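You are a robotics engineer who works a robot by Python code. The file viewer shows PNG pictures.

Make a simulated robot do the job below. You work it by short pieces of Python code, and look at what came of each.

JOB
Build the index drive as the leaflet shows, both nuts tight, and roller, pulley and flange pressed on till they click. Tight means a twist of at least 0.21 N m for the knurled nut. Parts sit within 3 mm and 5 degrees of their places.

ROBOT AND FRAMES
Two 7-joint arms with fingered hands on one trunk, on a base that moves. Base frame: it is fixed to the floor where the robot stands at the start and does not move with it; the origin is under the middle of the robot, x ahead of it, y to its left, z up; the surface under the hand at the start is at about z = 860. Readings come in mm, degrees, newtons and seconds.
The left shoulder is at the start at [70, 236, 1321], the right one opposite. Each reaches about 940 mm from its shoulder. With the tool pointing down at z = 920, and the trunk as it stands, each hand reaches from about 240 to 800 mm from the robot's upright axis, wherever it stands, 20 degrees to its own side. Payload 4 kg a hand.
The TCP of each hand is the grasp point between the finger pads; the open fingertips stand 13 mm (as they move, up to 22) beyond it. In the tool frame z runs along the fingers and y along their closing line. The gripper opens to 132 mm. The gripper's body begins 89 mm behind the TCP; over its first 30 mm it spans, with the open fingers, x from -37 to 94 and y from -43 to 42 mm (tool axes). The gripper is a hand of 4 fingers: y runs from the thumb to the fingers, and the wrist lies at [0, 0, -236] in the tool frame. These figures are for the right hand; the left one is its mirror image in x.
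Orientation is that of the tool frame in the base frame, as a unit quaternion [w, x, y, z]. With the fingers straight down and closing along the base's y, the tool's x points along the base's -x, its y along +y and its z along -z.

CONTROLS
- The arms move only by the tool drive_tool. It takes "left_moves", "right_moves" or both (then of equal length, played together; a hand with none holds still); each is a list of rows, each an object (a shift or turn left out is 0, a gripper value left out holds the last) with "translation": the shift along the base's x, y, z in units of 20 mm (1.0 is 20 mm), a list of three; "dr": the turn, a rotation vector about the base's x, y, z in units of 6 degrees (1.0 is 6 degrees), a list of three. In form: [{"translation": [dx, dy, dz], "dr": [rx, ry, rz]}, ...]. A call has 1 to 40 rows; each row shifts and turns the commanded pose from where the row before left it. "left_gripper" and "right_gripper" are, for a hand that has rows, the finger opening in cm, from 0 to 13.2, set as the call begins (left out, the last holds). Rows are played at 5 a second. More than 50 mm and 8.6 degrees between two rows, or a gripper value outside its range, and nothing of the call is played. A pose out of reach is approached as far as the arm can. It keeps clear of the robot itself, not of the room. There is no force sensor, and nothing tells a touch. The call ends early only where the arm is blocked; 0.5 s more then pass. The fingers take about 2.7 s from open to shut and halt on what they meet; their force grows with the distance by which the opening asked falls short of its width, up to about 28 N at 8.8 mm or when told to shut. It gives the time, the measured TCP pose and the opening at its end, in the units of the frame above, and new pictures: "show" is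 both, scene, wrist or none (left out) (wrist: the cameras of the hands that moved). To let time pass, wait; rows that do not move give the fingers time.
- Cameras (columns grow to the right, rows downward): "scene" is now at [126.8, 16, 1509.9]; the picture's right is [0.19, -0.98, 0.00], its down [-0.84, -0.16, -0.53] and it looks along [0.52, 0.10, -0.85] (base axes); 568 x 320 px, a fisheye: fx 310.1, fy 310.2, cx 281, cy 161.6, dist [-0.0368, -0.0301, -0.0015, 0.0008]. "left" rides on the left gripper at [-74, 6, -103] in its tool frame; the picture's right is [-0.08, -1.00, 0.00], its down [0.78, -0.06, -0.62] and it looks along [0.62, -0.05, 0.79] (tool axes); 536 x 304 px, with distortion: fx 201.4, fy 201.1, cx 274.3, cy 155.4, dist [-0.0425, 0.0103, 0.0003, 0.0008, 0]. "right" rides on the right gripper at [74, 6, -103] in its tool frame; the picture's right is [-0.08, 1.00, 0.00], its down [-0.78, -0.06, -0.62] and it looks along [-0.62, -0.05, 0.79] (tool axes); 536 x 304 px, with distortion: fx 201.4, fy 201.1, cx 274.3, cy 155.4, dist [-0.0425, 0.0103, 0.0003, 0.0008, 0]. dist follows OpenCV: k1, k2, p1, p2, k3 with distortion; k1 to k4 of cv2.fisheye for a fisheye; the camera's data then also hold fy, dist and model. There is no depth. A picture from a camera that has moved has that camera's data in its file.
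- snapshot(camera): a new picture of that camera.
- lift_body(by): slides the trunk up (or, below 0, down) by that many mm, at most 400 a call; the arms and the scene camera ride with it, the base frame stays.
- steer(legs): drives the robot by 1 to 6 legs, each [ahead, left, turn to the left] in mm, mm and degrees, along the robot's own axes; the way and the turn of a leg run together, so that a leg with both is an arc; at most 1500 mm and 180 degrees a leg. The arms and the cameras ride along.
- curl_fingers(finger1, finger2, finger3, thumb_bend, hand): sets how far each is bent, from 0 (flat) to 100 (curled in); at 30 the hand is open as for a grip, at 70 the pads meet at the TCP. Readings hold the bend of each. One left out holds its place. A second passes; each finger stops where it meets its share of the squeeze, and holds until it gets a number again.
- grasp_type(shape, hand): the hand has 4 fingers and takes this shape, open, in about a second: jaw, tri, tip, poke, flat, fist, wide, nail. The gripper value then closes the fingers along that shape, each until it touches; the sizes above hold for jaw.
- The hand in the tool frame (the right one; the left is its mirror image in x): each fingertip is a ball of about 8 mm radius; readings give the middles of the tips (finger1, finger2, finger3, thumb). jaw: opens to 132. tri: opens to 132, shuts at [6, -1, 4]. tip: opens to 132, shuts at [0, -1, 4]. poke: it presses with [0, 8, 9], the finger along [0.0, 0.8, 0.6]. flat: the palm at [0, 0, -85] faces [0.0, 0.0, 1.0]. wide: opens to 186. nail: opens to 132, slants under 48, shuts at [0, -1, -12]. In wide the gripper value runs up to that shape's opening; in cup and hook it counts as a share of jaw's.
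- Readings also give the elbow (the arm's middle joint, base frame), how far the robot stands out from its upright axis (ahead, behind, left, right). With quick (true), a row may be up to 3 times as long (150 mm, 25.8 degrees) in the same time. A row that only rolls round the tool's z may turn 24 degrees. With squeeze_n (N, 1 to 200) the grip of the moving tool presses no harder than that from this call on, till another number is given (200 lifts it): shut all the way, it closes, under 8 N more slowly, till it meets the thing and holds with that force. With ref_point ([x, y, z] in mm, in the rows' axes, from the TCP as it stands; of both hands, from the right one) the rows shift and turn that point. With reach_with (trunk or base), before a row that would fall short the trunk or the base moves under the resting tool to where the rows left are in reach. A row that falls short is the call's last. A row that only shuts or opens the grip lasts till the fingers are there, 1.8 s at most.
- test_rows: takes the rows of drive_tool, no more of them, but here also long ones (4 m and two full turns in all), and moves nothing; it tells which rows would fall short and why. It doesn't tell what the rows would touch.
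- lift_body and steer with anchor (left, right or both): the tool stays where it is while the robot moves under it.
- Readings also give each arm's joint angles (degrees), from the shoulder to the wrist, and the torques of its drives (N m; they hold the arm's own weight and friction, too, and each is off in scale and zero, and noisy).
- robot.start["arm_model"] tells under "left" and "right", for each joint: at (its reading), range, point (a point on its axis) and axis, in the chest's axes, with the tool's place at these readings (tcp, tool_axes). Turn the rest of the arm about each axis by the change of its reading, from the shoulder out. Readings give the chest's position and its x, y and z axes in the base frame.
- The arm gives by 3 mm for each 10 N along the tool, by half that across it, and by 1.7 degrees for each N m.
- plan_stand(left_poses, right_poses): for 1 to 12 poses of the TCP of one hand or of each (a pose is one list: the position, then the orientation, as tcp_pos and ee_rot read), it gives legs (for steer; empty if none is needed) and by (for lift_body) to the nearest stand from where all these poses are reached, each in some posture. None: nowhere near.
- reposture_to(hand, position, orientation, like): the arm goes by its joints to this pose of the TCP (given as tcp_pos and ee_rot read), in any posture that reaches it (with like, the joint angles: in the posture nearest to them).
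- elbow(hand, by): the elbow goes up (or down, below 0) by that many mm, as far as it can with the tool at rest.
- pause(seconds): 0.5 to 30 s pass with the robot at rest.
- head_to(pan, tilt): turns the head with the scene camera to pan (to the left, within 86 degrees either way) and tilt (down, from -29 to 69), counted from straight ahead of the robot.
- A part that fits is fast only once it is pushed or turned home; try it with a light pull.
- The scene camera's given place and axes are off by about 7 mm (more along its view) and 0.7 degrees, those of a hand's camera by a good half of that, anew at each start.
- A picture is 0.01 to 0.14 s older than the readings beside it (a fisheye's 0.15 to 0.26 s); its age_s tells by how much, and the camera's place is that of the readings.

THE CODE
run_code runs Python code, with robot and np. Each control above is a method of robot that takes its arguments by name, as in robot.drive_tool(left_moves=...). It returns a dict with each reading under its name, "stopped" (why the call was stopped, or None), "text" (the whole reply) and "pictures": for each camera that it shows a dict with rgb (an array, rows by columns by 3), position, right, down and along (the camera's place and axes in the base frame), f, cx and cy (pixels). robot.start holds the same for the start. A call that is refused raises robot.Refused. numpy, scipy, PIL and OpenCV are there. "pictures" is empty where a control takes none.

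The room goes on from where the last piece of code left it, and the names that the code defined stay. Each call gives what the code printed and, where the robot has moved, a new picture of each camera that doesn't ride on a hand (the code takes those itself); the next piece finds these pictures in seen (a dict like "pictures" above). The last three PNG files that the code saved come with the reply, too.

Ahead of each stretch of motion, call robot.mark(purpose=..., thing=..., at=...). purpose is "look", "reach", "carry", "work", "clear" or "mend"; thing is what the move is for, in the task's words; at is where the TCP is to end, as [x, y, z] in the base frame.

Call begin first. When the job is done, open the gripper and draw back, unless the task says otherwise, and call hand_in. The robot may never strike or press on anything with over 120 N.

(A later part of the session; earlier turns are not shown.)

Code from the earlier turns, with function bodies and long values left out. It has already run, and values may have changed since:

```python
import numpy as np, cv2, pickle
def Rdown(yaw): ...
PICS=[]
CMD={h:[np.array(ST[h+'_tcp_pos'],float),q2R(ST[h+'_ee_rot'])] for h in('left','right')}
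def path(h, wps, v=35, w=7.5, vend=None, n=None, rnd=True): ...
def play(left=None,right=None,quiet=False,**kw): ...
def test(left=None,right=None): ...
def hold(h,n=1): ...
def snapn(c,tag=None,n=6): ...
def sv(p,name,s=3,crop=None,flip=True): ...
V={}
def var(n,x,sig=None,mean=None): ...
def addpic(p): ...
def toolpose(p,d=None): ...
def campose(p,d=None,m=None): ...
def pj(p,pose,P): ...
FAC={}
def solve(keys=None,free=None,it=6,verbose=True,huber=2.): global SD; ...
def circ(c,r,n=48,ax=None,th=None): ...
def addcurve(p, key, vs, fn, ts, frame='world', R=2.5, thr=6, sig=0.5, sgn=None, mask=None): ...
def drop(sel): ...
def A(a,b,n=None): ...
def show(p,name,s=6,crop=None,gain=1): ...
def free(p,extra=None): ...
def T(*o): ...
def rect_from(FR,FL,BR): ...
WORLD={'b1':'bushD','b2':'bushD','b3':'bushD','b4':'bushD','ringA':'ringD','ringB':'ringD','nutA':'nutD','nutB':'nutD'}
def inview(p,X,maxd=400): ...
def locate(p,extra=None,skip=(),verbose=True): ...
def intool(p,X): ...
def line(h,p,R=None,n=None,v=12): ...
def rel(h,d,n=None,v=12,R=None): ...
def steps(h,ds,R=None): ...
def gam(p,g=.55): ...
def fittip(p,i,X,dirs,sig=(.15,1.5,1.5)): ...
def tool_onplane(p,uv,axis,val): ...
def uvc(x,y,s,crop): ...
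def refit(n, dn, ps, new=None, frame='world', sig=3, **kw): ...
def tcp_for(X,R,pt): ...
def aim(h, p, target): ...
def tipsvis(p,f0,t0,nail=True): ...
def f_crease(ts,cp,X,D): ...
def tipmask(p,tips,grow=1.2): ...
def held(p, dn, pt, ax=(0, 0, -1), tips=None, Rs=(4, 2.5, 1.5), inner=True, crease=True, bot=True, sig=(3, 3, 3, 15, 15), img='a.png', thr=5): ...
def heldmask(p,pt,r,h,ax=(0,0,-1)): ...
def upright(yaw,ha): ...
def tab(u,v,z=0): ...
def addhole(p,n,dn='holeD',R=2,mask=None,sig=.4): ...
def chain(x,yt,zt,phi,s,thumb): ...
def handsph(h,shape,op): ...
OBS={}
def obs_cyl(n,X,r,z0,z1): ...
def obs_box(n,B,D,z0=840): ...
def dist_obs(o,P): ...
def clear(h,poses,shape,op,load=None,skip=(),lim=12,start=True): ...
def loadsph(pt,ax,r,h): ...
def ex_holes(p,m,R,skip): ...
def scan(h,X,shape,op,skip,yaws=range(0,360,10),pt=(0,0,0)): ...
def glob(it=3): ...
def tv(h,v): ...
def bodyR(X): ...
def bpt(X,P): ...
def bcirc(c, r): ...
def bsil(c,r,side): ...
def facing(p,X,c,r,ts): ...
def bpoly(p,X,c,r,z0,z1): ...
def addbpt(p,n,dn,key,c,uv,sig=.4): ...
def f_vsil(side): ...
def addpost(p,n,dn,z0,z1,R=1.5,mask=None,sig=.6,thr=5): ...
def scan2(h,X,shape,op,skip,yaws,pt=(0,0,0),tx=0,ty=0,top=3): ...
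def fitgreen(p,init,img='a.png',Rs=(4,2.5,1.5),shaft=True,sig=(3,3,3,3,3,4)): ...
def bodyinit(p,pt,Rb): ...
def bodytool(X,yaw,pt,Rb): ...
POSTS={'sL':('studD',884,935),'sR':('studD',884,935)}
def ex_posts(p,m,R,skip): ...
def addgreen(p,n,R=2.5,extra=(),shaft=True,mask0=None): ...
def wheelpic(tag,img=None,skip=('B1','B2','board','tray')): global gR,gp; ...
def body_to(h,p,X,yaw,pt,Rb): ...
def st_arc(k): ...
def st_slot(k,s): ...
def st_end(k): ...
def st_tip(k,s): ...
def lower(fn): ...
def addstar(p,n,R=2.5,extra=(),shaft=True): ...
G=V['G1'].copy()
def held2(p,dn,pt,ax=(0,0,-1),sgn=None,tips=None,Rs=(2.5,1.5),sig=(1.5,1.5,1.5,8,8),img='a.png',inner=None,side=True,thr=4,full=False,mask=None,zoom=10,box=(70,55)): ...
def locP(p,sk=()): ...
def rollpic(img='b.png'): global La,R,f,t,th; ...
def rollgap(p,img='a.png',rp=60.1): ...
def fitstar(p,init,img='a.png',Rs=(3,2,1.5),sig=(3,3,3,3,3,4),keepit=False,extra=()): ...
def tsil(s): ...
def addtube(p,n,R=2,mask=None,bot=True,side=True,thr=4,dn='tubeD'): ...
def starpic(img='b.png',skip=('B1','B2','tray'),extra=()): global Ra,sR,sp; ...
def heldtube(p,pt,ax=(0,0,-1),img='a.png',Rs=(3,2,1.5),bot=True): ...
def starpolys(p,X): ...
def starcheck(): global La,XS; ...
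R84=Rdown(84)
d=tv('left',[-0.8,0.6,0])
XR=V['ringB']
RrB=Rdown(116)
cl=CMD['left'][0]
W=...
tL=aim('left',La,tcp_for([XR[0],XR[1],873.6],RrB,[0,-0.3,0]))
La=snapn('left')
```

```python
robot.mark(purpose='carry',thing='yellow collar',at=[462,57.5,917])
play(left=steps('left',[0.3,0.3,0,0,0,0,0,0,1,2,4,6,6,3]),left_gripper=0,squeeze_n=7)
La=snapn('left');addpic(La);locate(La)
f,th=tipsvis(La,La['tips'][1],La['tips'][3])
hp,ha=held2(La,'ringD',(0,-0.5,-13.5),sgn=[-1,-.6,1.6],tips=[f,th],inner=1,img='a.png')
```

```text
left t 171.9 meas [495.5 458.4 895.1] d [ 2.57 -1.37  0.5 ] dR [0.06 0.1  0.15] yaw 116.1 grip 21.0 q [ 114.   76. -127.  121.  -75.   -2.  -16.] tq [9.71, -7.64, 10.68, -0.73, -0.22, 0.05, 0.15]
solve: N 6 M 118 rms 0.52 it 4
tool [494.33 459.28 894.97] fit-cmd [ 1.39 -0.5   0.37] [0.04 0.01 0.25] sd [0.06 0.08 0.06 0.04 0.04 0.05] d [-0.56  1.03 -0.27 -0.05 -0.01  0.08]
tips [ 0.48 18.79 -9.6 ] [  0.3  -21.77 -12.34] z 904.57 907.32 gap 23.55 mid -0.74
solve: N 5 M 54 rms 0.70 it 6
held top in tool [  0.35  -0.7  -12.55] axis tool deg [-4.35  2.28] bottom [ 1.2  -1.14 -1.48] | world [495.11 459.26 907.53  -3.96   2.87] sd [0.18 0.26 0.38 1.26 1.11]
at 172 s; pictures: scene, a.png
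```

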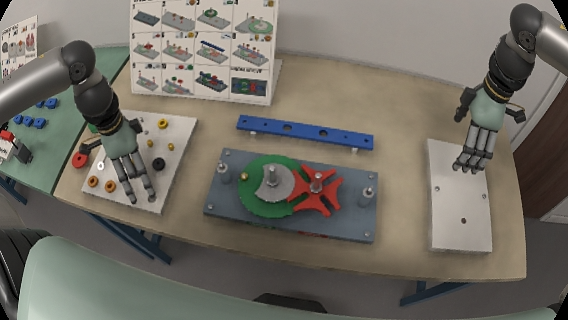

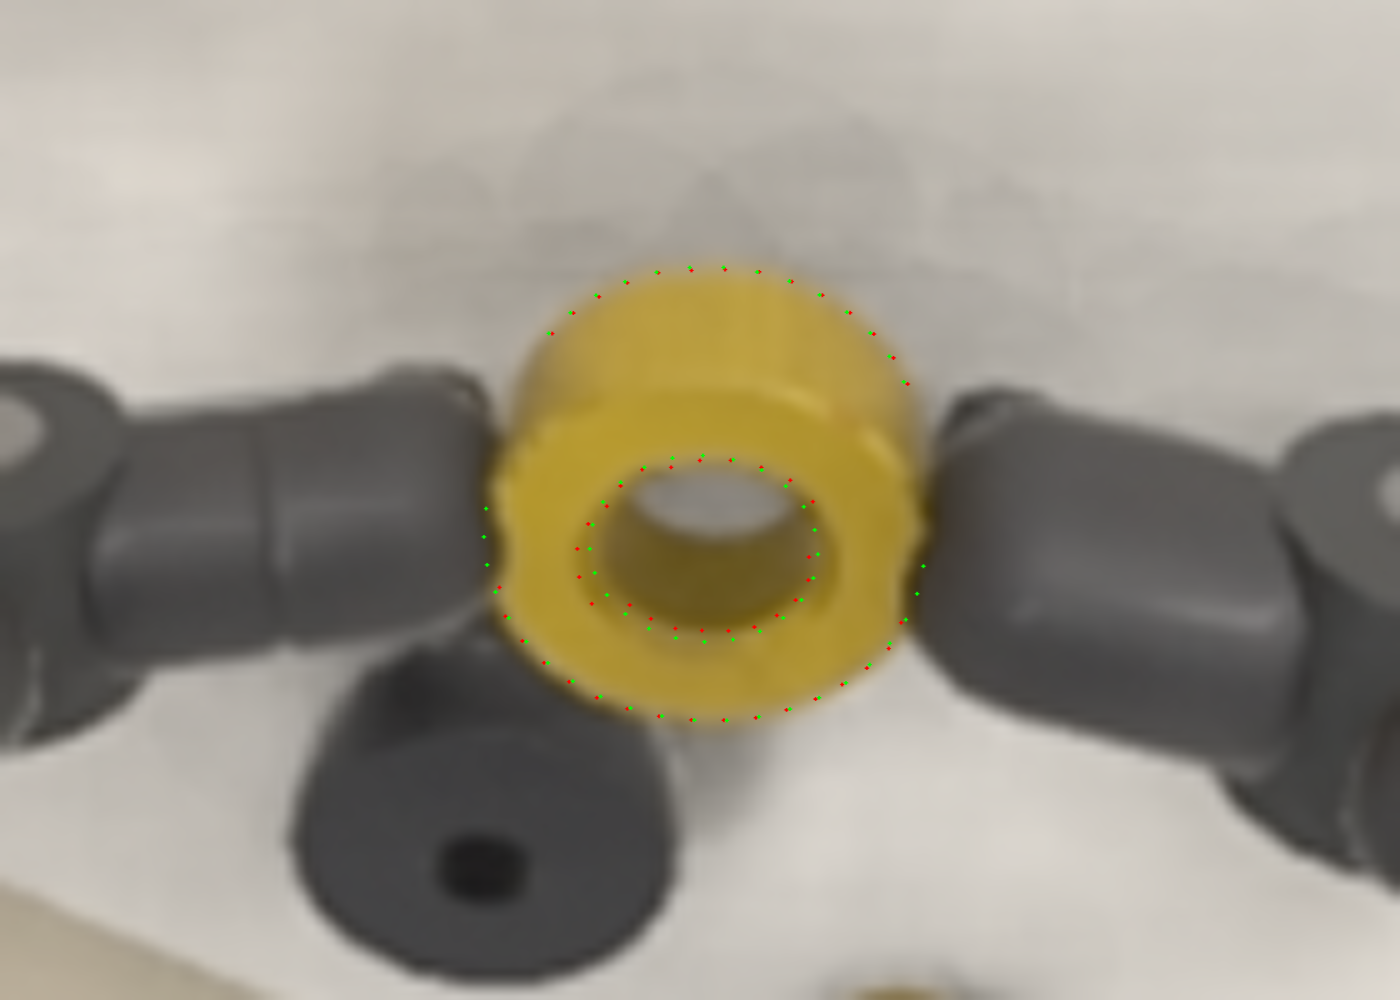

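```python
pre=[p for p in PICS if p['cam']=='left' and 'cmd' in p and np.linalg.norm(p['tcp']-[494.5,459.2,872.7])<1][0]
x0=intool(pre,V['ringB']);a0=toolpose(pre)[1].T@[0,0,1.]
q0,b0=held2(pre,'ringD',x0,sgn=[-1,-.6,1.6],tips=[f,th],inner=1,img=None);RB=(x0-q0,a0-b0);print('bias',RB[0],np.degrees(RB[1]))
hp=hp+RB[0];ha=ha+RB[1];print(hp,np.degrees(ha[:2]))
OBS.pop('ringB');Rg=upright(84,ha)
PL=tcp_for([V['B2'][0]-1.7,V['B2'][1]+.4,965.3+10],Rg,hp-ha*11.3)
cl=CMD['left'][0]
W=path('left',[(cl+[0,-5,25],None),([520,330,975],Rdown(104)),([510,150,1000],Rdown(88)),(PL+[8,12,16],Rg),(PL,None)],v=40)
clear('left',W,'nail',22,load=loadsph(hp,ha,13,11))
def locP(p,sk=(),extra=()):
    addpic(p);ex=list(extra);po=campose(p)
    for X,r,z0,z1 in((G,74,-6,0),(G,7,0,68),(np.r_[V['B2'][:2],910.6,0,0,84],61,-10,0),(np.r_[V['B2'][:2],910.6,0,0,84],7,0,55),(np.r_[V['sL'][:2],879,0,0,0],12,0,76),(np.r_[V['sR'][:2],879,0,0,0],12,0,76)):
        P=np.vstack([circ(X[:3]+[0,0,z],r) for z in(z0,z1)]);c=(P-po[0])@po[1];P=P[c[:,2]>.35*np.linalg.norm(c,axis=1)]
        if len(P)>2: ex.append(pj(p,po,P))
    return locate(p,skip=('B1','B2','board','tray')+tuple(sk),extra=ex)
if test(W):
    play(left=W)
    La=snapn('left');t,R=locP(La);f,th=tipsvis(La,La['tips'][1],La['tips'][3])
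    hp,ha=held2(La,'ringD',hp-RB[0],ha-RB[1],sgn=[-1,-.6,1.6],tips=[f,th],inner=1,img='a.png');hp=hp+RB[0];ha=ha+RB[1];print(hp,np.degrees(ha[:2]))
    sv(gam(La,.7),'b.png',3)
```

```text
solve: N 5 M 56 rms 0.63 it 5
held top in tool [  1.     0.2  -12.49] axis tool deg [-2.92 -1.52] bottom [ 1.56  0.5  -1.39] | world [494.89 458.12 885.1    0.26   3.14] sd [0.17 0.26 0.38 1.16 1.02]
bias [-0.91  0.18 -1.53] [ 2.72  1.6  -0.09]
[ -0.56  -0.52 -14.09] [-1.64  3.87]
clearance {'rshaft': (np.float64(2.6), 14, [-0.0, -1.0, -9.0])}
every row is in reach
left t 175.7 meas [460.4  57.4 972.6] d [ 1.47 -0.17  0.02] dR [-0.05 -0.05  0.08] yaw 84.1 grip 20.9 q [ 112.   10. -108.  113.  -70.   18.   12.] tq [15.69, 2.84, 10.65, -3.12, -0.14, 0.03, 0.12]
solve: N 6 M 31 rms 0.33 it 4
tool [460.99  57.14 973.  ] fit-cmd [ 2.06 -0.43  0.42] [-0.06 -0.09  0.07] sd [0.24 0.45 0.34 0.08 0.08 0.08] d [-0.05  0.11 -0.16 -0.   -0.    0.01]
tips [ -0.19  17.99 -11.51] [  0.59 -22.37 -11.51] z 985.67 982.99 gap 23.36 mid -1.44
solve: N 5 M 53 rms 0.56 it 5
held top in tool [  0.23  -1.24 -12.74] axis tool deg [-3.79  1.57] bottom [ 0.96 -1.55 -1.66] | world [463.    56.35 985.62   2.42   1.97] sd [0.13 0.28 0.4  1.24 1.01]
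[ -0.69  -1.07 -14.28] [-1.08  3.17]
at 176 s; pictures: scene, a.png, b.png
```

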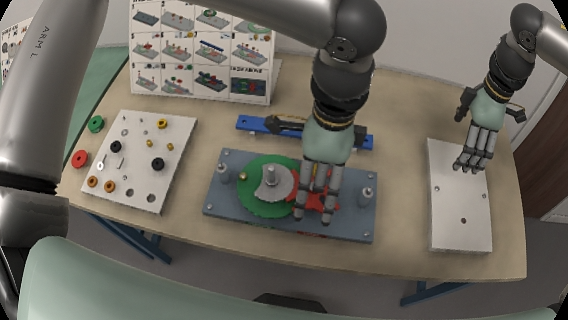

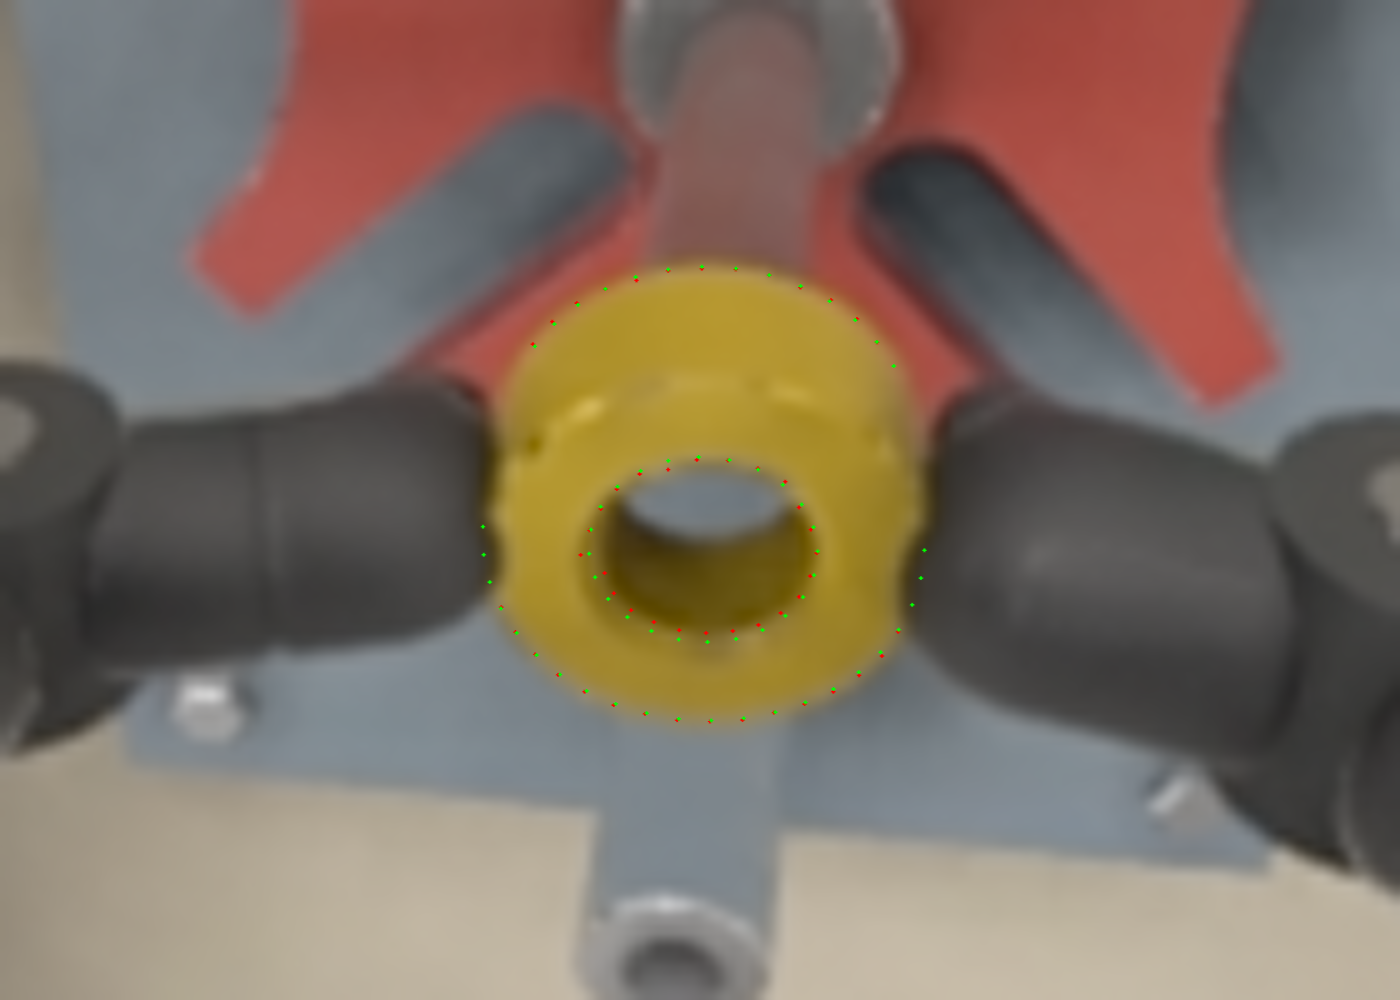

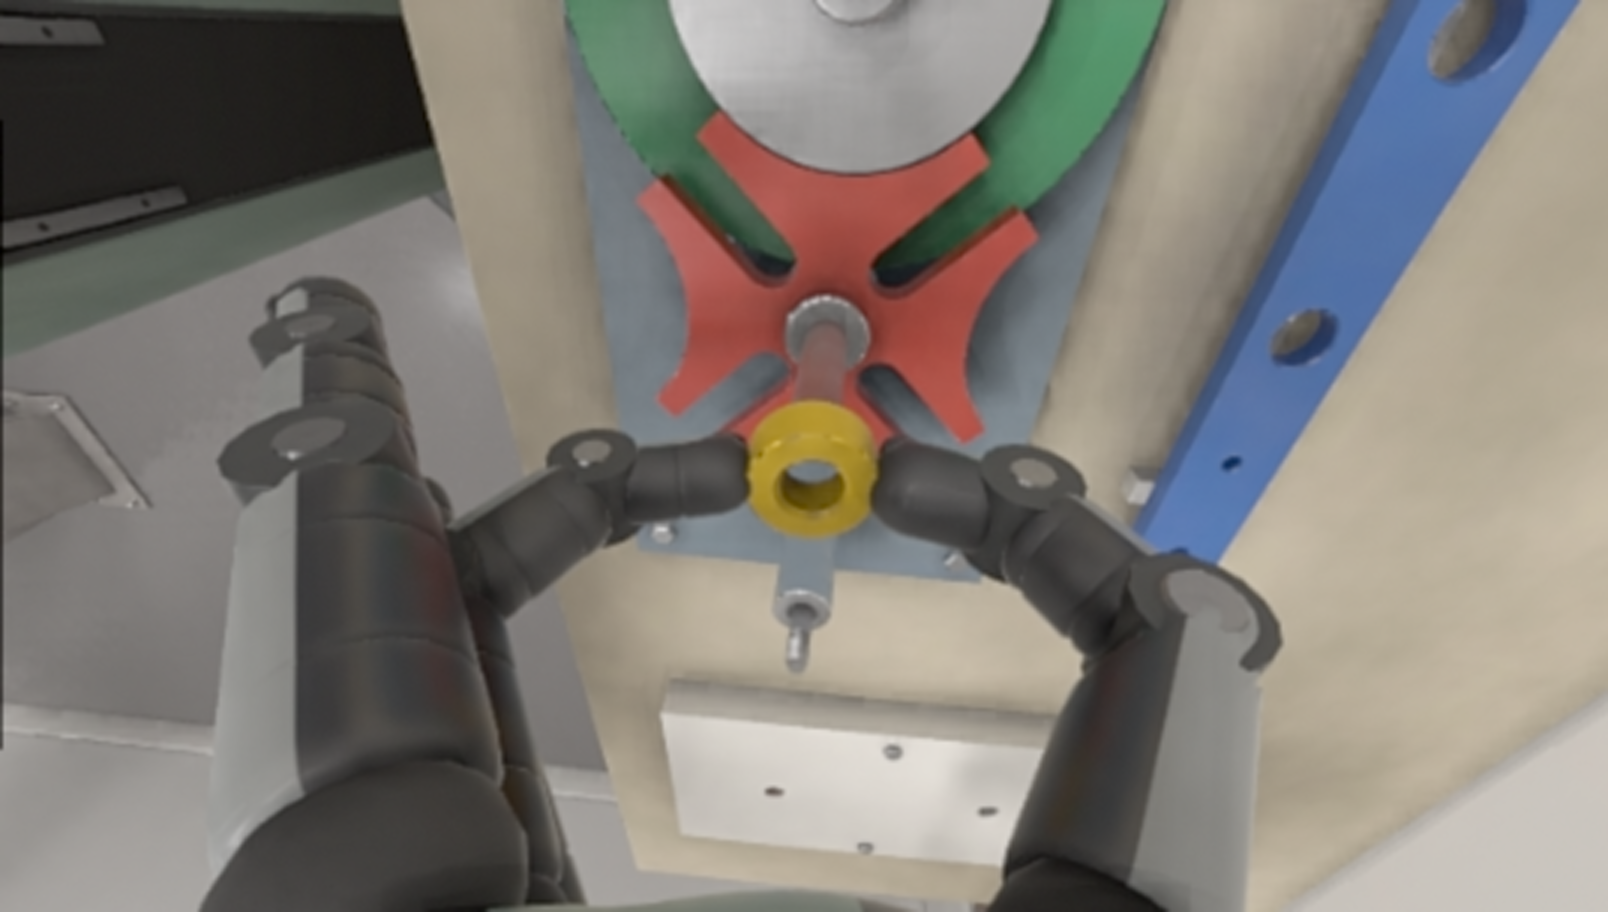

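```python
def heldpoly(p,pt,ax,r,h):
    t,R=toolpose(p);X=t+R@np.array(pt);a=R@np.array(ax);return pj(p,campose(p),np.vstack([circ(X,r,ax=a),circ(X-a*h,r,ax=a)]))
def fithub(p,X,r0,z0,ts,extra=(),sgn=None):
    n='hub%d'%p['id'];var(n,[r0,z0],[1,3]);m=free(p,list(extra)+[bpoly(p,X,[0,0],7,z0,70)])
    for R in(3,1.5):
        addcurve(p,'c:'+n+':t',[n],lambda ts,cp,x:bpt(X,np.c_[x[0]*np.cos(ts),x[0]*np.sin(ts),0*ts+x[1]]),ts,R=R,mask=m,sgn=sgn,thr=4);solve([k for k in FAC if n in FAC[k][0]],free={n},verbose=False)
    print('hub r,z',V[n],SD[n]);return n
ex=[heldpoly(La,hp,ha,14,12)]
spL,sRL=fitstar(La,[461.9,57.5,910.5,0,0,84],None,extra=ex,keepit=True,sig=(2,2,1,1,1,2));XS=V['S%d'%La['id']]
n=fithub(La,XS,12,7,A(0,360,40),ex,sgn=[1,-1,-1]);show(gam(La,.8),'a.png',6,(190,20,360,190));drop(lambda k:k[0]==La['id'] and (':S%d:'%La['id'] in k[1] or n in k[1]))
top=intool(La,bpt(XS,[0,0,54.6])[0]);print('shaft top in tool',top,'ring bottom',hp-ha*11.3)
```

```text
solve: N 6 M 64 rms 0.83 it 6
star world [461.96  56.86 910.51  -0.07  -0.34  83.59] sd [0.11 0.17 0.48 0.33 0.58 0.14] | in tool [ 1.91 -5.12 62.26] axis [-1.24  3.81] arc dir -179.49
hub r,z [12.2  6.4] [0.09 0.34]
shaft top in tool [ 0.73 -1.48  7.79] ring bottom [-0.47 -1.69 -2.99]
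at 176 s; pictures: a.png
```

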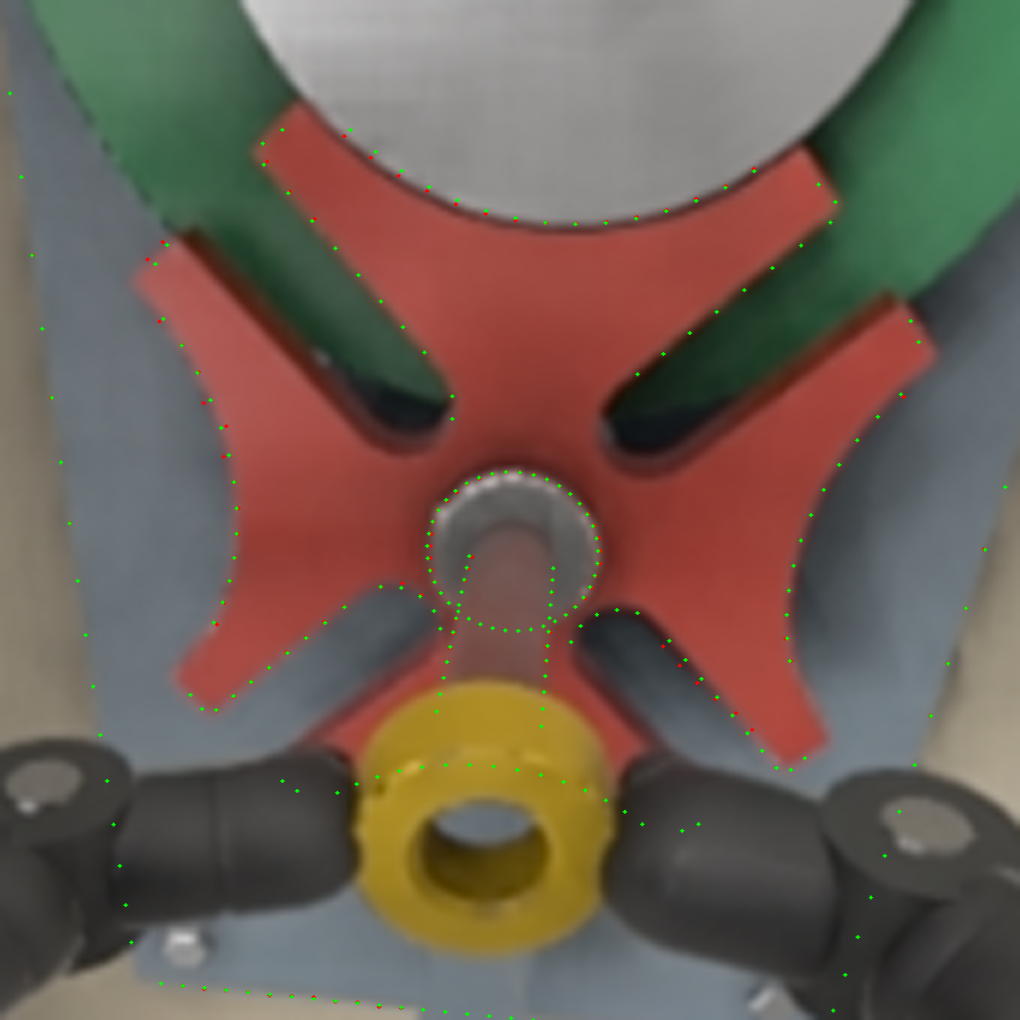

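```python
t,R=toolpose(La);rb=np.array([0,-1.65,-2.6]);top=bpt(XS,[0,0,54.6])[0]+[0,0.25,0]
d=top-(t+R@rb);print(d)
play(left=steps('left',[[d[0],d[1],-3],-3.5,-3,-2.5,-3,-3.5]))
La=snapn('left');t,R=locP(La)
hp,ha=held2(La,'ringD',hp-RB[0],ha-RB[1],sgn=[-1,-.6,1.6],tips=[f,th],img='a.png');hp=hp+RB[0];ha=ha+RB[1];print(hp,np.degrees(ha[:2]))
ex=[heldpoly(La,hp,ha,14,12)];fitstar(La,XS,None,extra=ex,sig=(2,2,1,1,1,2))
```

```text
[ -0.89  -0.1  -10.37]
left t 177.2 meas [460.5  57.4 954.5] d [ 2.46 -0.07  0.42] dR [ 0.11 -0.06  0.16] yaw 84.2 grip 20.9 q [ 110.    9. -109.  112.  -69.   16.   12.] tq [15.56, 2.04, 10.74, -2.96, -0.05, -0.03, 0.16]
solve: N 6 M 24 rms 0.29 it 3
tool [459.84  56.98 954.18] fit-cmd [ 1.8  -0.49  0.11] [ 0.01 -0.09  0.12] sd [0.31 0.55 0.48 0.08 0.08 0.08] d [-0.45 -0.27  0.18 -0.02 -0.   -0.01]
solve: N 5 M 30 rms 0.38 it 5
held top in tool [ -0.33  -1.39 -13.76] axis tool deg [-1.22  1.17] bottom [-0.09 -1.62 -2.65] | world [462.11  56.68 967.83   2.55  -0.7 ] sd [0.41 0.28 0.55 3.17 2.18]
[ -1.24  -1.21 -15.3 ] [1.5  2.77]
solve: N 6 M 54 rms 0.82 it 6
star world [461.9   56.73 910.31  -0.07  -1.41  83.73] sd [0.1  0.16 0.35 0.44 0.55 0.16] | in tool [ 1.31 -4.97 43.62] axis [-0.24  3.7 ] arc dir -179.65
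at 177 s; pictures: scene, a.png
```

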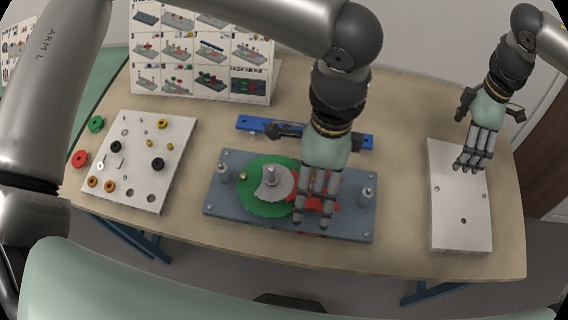

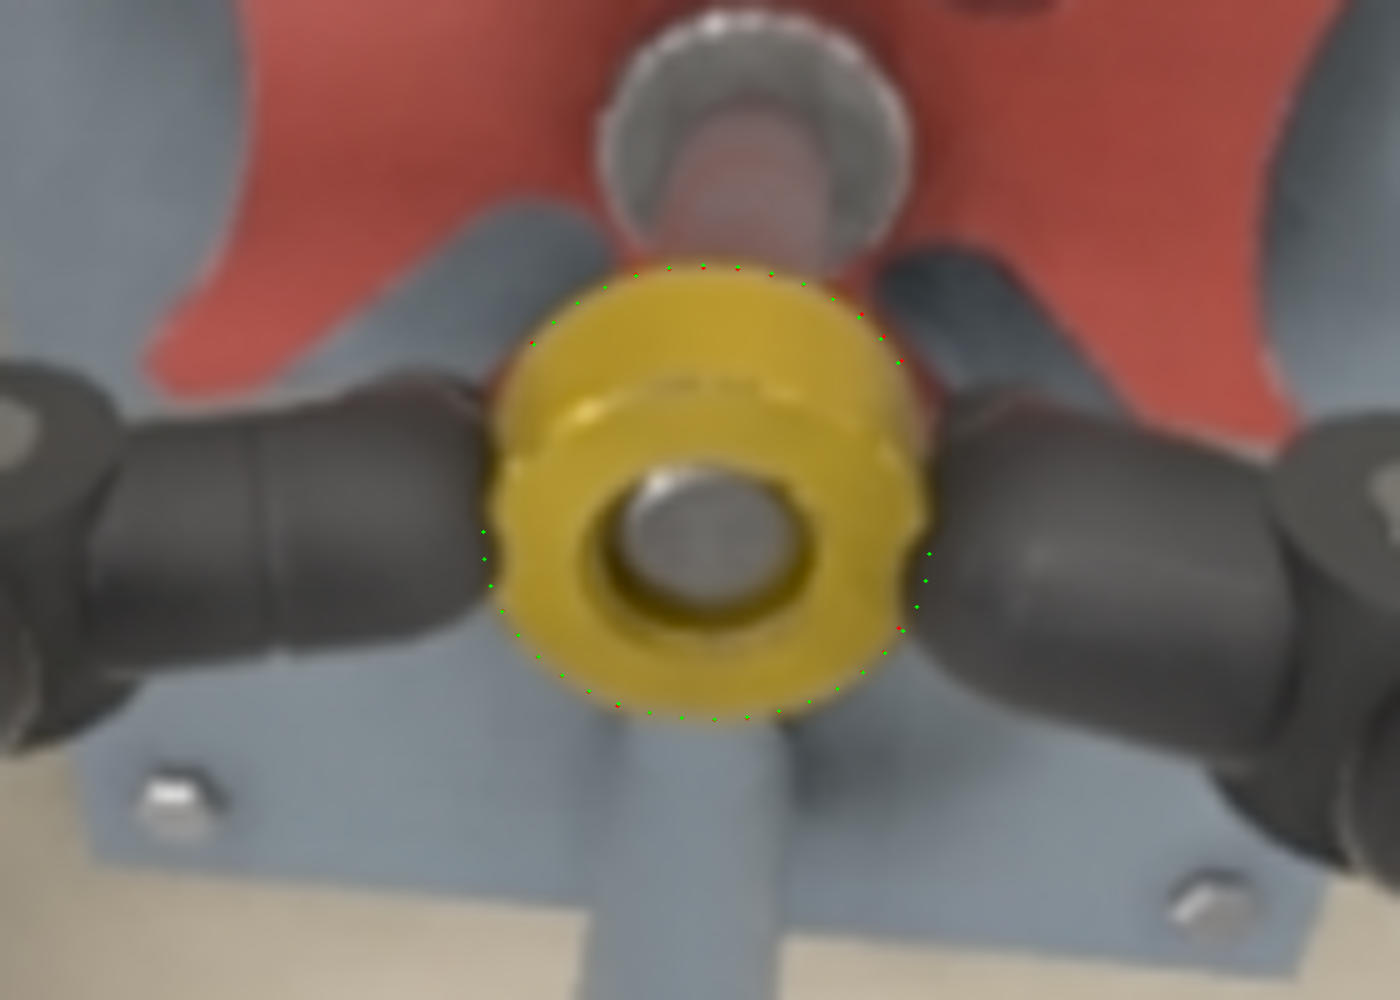

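```python
play(left=steps('left',[[0,.2,-4],-8,-10,-8,-5,-3]))
La=snapn('left');t,R=locP(La);sv(gam(La,.7),'a.png',6,(170,80,370,220))
hp2,ha2=held2(La,'ringD',hp-RB[0],ha-RB[1],sgn=[-1,-.6,1.6],tips=[f,th],img=None)
ex=[heldpoly(La,hp,ha,14,12)];fitstar(La,XS,None,extra=ex,sig=(2,2,1,1,1,2))
```

```text
left t 178.7 meas [459.4  56.8 916.5] d [ 1.36 -0.87  0.42] dR [-0.05 -0.05  0.16] yaw 84.2 grip 20.7 q [ 106.    8. -112.  111.  -67.   11.   11.] tq [14.68, 0.96, 10.06, -1.55, 0.17, 0.0, 0.15]
solve: N 6 M 33 rms 0.27 it 2
tool [459.55  56.26 916.86] fit-cmd [ 1.51 -1.41  0.78] [-0.02 -0.11  0.17] sd [0.17 0.42 0.2  0.08 0.08 0.08] d [ 0.18  0.37 -0.09  0.02 -0.02 -0.02]
solve: N 5 M 19 rms 0.34 it 4
held top in tool [  0.41  -1.56 -13.61] axis tool deg [ 1.68 -0.23] bottom [ 0.09 -1.52 -2.5 ] | world [461.91  55.21 930.33   3.64  -3.7 ] sd [0.45 0.4  0.63 3.82 3.24]
solve: N 6 M 50 rms 0.59 it 4
star world [461.67  55.1  909.03   0.13  -0.41  84.14] sd [0.09 0.16 0.21 0.16 0.19 0.16] | in tool [ 1.16 -2.73  7.64] axis [-1.24  3.59] arc dir -179.93
at 179 s; pictures: scene, a.png
```

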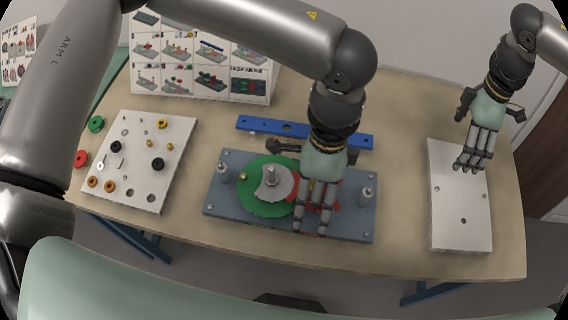

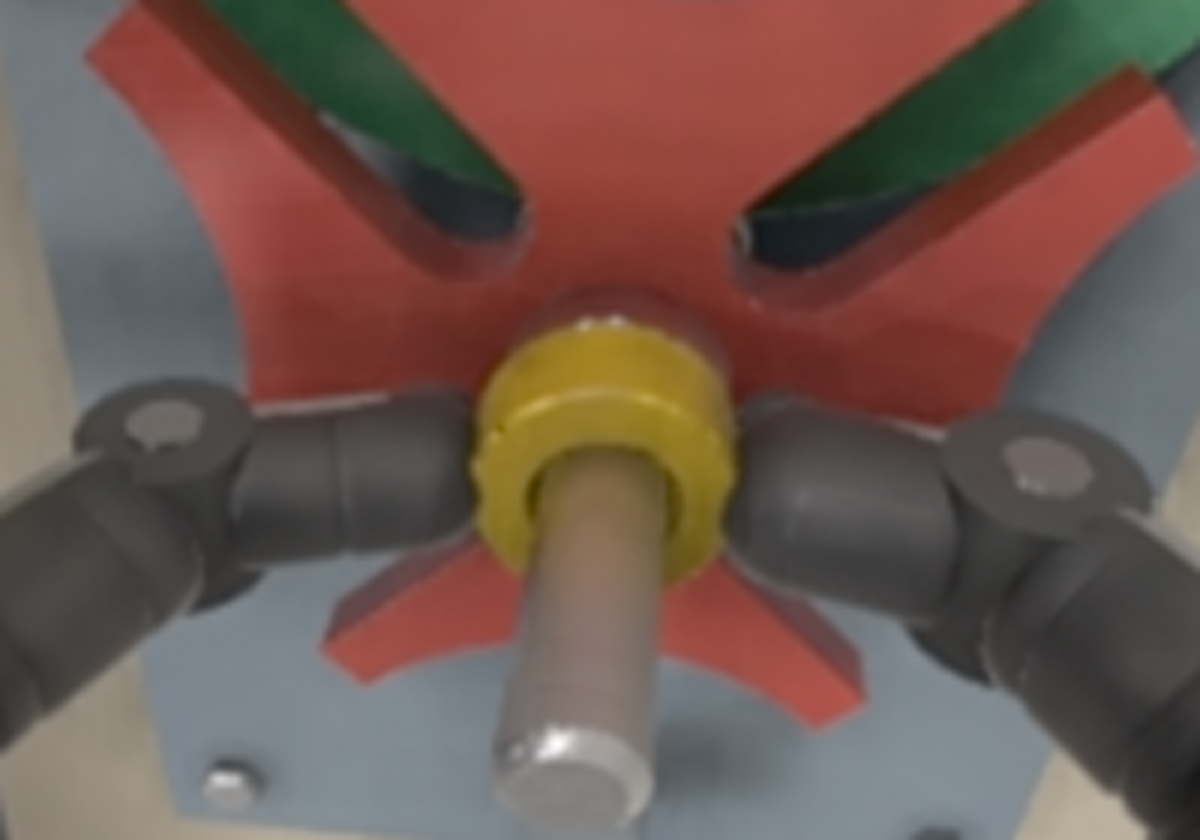

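```python
play(left=steps('left',[-1.2,-0.8]),quiet=True)
obs_cyl('ring2',V['B2'],13,910,929)
XR=V['ringA'];RrA=Rdown(162)
robot.mark(purpose='reach',thing='second yellow collar',at=[XR[0],XR[1],873])
cl=CMD['left'][0]
W=hold('left',3)+path('left',[(cl+[0,0,55],None),(cl+[15,20,80],Rdown(88)),([560,260,990],Rdown(128)),([XR[0]-4,XR[1]-15,945],RrA),([XR[0]-1.7,XR[1]+.5,918],None),([XR[0]-1.7,XR[1]+.5,893],None)],v=42,w=7.8)
clear('left',W,'nail',36,skip=('ring2','rdisc'))
if test(W):
    play(left=W,left_gripper=3.6,squeeze_n=7)
    La=snapn('left');addpic(La);locate(La,skip=('ringA',))
    refit('ringA','ringD',[La]);print(intool(La,V['ringA']),La['tips']);show(gam(La,.8),'a.png',3)
```

```text
clearance {'rshaft': (np.float64(9.2), 0, [0.0, -28.0, -12.0])}
every row is in reach
left t 184.5 meas [620.9 435.4 894.1] d [ 2.   -1.99  1.1 ] dR [-0.23  0.04 -0.06] yaw 161.9 grip 36.1 q [ 109.   56. -128.   96.  -67.    9.   26.] tq [15.22, -5.03, 10.95, -1.87, -0.14, -0.09, 0.16]
solve: N 6 M 36 rms 0.18 it 2
tool [620.68 434.92 894.01] fit-cmd [ 1.78 -2.47  1.01] [-0.16  0.05 -0.06] sd [0.19 0.19 0.14 0.07 0.08 0.07] d [-0.08  0.09 -0.19  0.01  0.01  0.  ]
ringA [620.8  436.86 886.49] [0.04 0.05 0.05]
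[-0.49 -1.9   7.51] [[-23.4 103.1 -12.6]
 [ -0.7  25.5 -11.6]
 [ 22.7 102.  -11.7]
 [ -0.6 -27.8 -12.8]]
at 185 s; pictures: scene, a.png
```

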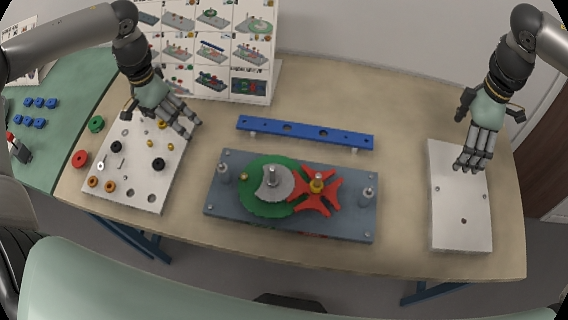

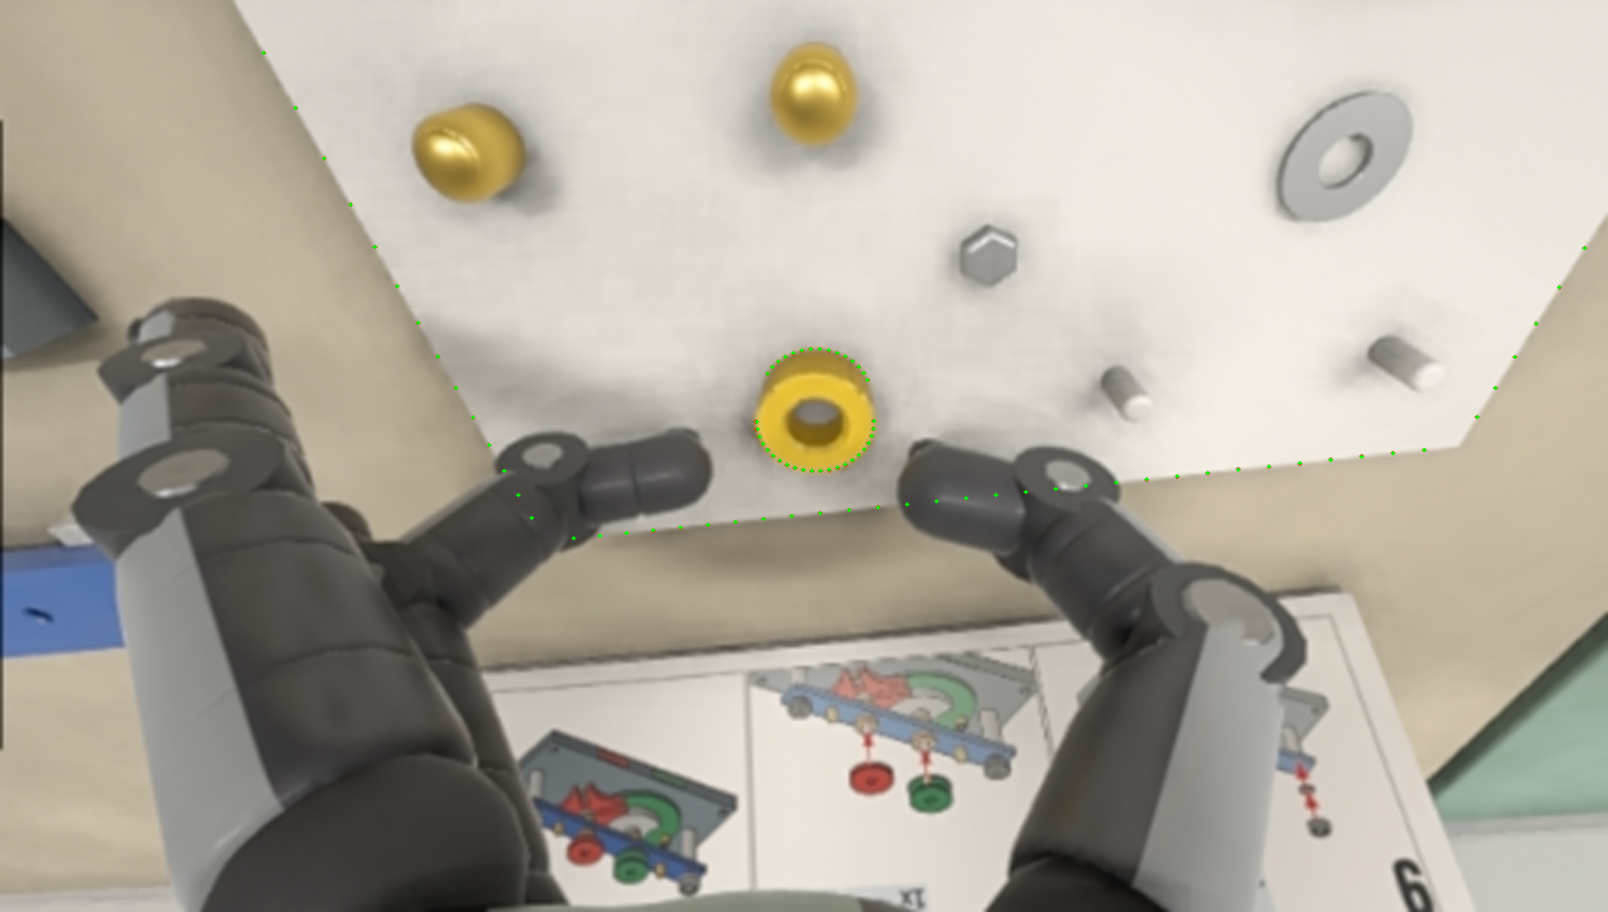

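```python
Loil=La;drop(lambda k:':ringA:' in k[1]);WORLD.pop('ringA');XR=V['ringA']
tL=aim('left',La,tcp_for([XR[0],XR[1],873.0],RrA,[0,-0.3,0]))
play(left=line('left',tL,n=4))
La=snapn('left');addpic(La);locate(La);var('rA',XR,[2,2,.2]);refit('rA','ringD',[La]);x=intool(La,V['rA']);print(x);drop(lambda k:':rA:' in k[1])
f,th=tipsvis(La,La['tips'][1],La['tips'][3]);sv(gam(La,.6),'b.png',10,(190,120,350,200));pre=La
t,R=toolpose(La);zf=(t+R@f)[2]
if abs(x[0])<1.3 and abs(x[1])<2.5 and 882.5<zf<884.3:
    robot.mark(purpose='carry',thing='second yellow collar',at=[470.8,142.3,917])
    dz=(883.9-zf)/2
    play(left=steps('left',[dz,dz,0,0,0,0,0,0,1,2,4,6,6,3]),left_gripper=0,squeeze_n=7)
    La=snapn('left');addpic(La);locate(La);f,th=tipsvis(La,La['tips'][1],La['tips'][3])
    hp,ha=held2(La,'ringD',(0,-0.5,-13.5),sgn=[-1,-.6,1.6],tips=[f,th],inner=1,img='a.png');hp=hp+RB[0];ha=ha+RB[1];print(hp,np.degrees(ha[:2]))
```

```text
left t 185.6 meas [619.6 438.9 873.2] d [ 0.67 -0.14  1.21] dR [-0.34  0.05 -0.06] yaw 161.9 grip 36.6 q [ 104.   56. -125.   94.  -67.    6.   25.] tq [13.94, -4.38, 10.5, -2.38, 0.05, -0.19, 0.11]
solve: N 6 M 31 rms 0.23 it 2
tool [620.08 438.65 872.84] fit-cmd [ 1.15 -0.39  0.85] [-0.27  0.04 -0.08] sd [0.2  0.21 0.14 0.07 0.08 0.07] d [ 0.15  0.12 -0.78  0.    0.01 -0.  ]
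rA [620.96 436.92 886.51] [0.15 0.08 0.17]
[  1.39   1.44 -13.66]
tips [ -0.7   25.66 -11.22] [ -0.6  -27.49 -12.71] z 884.18 885.42 gap 36.15 mid -0.17
at 186 s; pictures: scene, b.png
```

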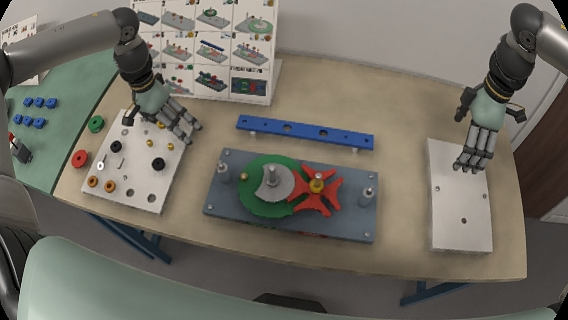

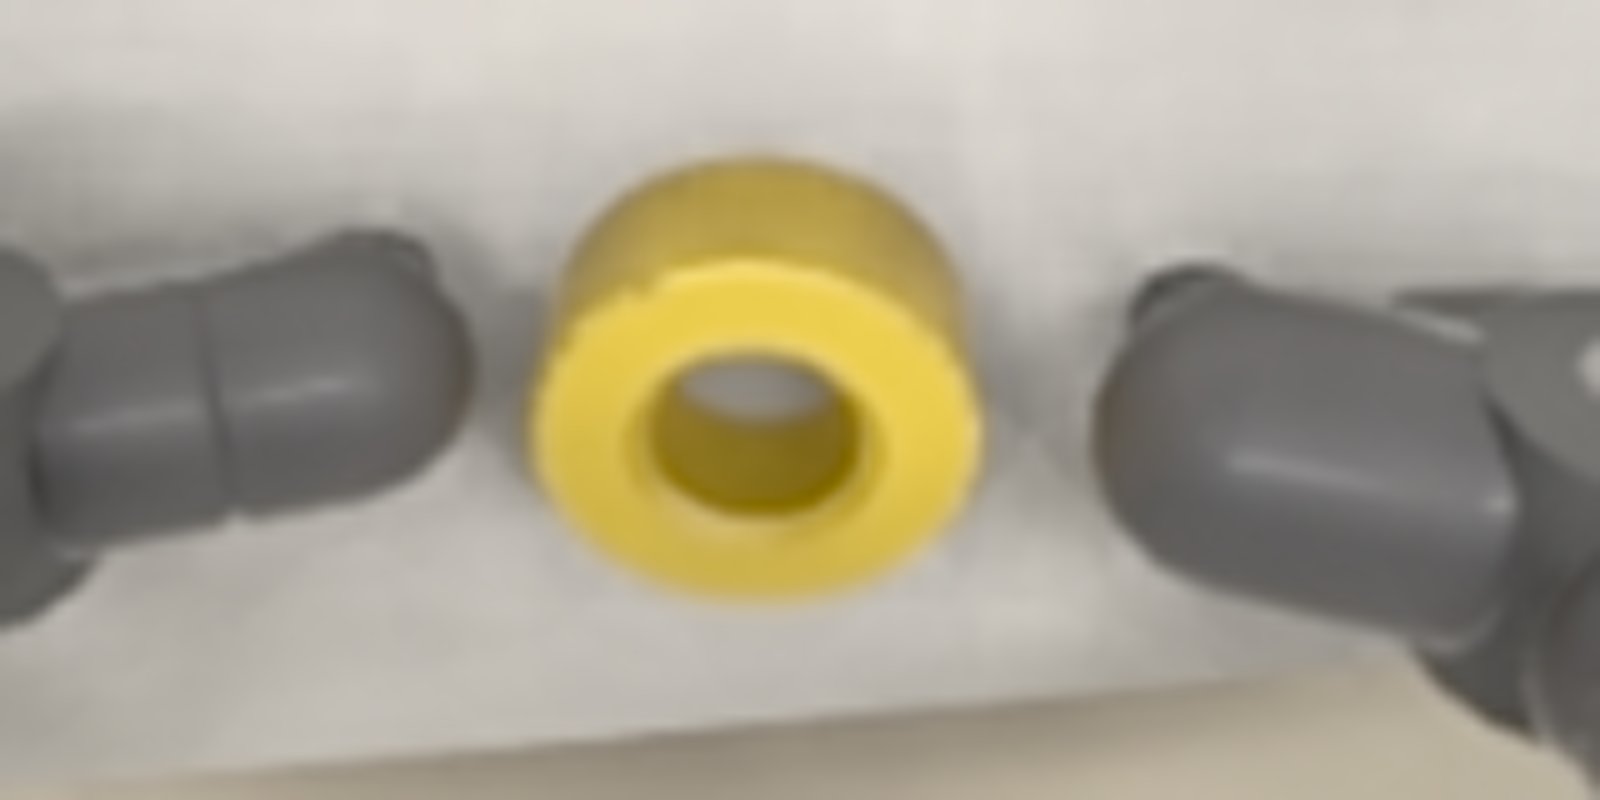

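```python
robot.mark(purpose='carry',thing='second yellow collar',at=[470.8,142.3,917])
d=tv('left',[1.2,1.4,-0.4])
play(left=steps('left',[d,0,0,0,0,0,0,0,0,1,2,4,6,6,3]),left_gripper=0,squeeze_n=7)
La=snapn('left');addpic(La);locate(La);f,th=tipsvis(La,La['tips'][1],La['tips'][3])
hp,ha=held2(La,'ringD',(0,-0.5,-13.5),sgn=[-1,-.6,1.6],tips=[f,th],inner=1,img='a.png');hp=hp+RB[0];ha=ha+RB[1];print(hp,np.degrees(ha[:2]))
```

```text
left t 189.5 meas [623.2 435.9 893.3] d [ 3.56 -1.44 -1.09] dR [-0.23  0.04 -0.06] yaw 161.9 grip 21.8 q [ 106.   56. -124.   95.  -69.    7.   25.] tq [14.47, -5.39, 11.14, -2.42, -0.14, 0.01, 0.16]
solve: N 6 M 28 rms 0.34 it 4
tool [621.89 436.35 893.15] fit-cmd [ 2.25 -1.   -1.24] [-0.23  0.06 -0.04] sd [0.24 0.21 0.14 0.08 0.08 0.08] d [-0.62  0.17 -0.4  -0.02  0.01  0.03]
tips [  0.3   18.03 -11.36] [ -0.29 -22.63 -13.22] z 904.58 906.28 gap 23.66 mid -1.55
solve: N 5 M 55 rms 0.60 it 5
held top in tool [ -0.13  -1.68 -13.38] axis tool deg [-2.7  -0.11] bottom [ 0.39 -1.66 -2.27] | world [622.3  438.04 906.52  -2.47   1.18] sd [0.27 0.14 0.38 0.99 1.13]
[ -1.05  -1.51 -14.91] [0.01 1.48]
at 190 s; pictures: scene, a.png
```

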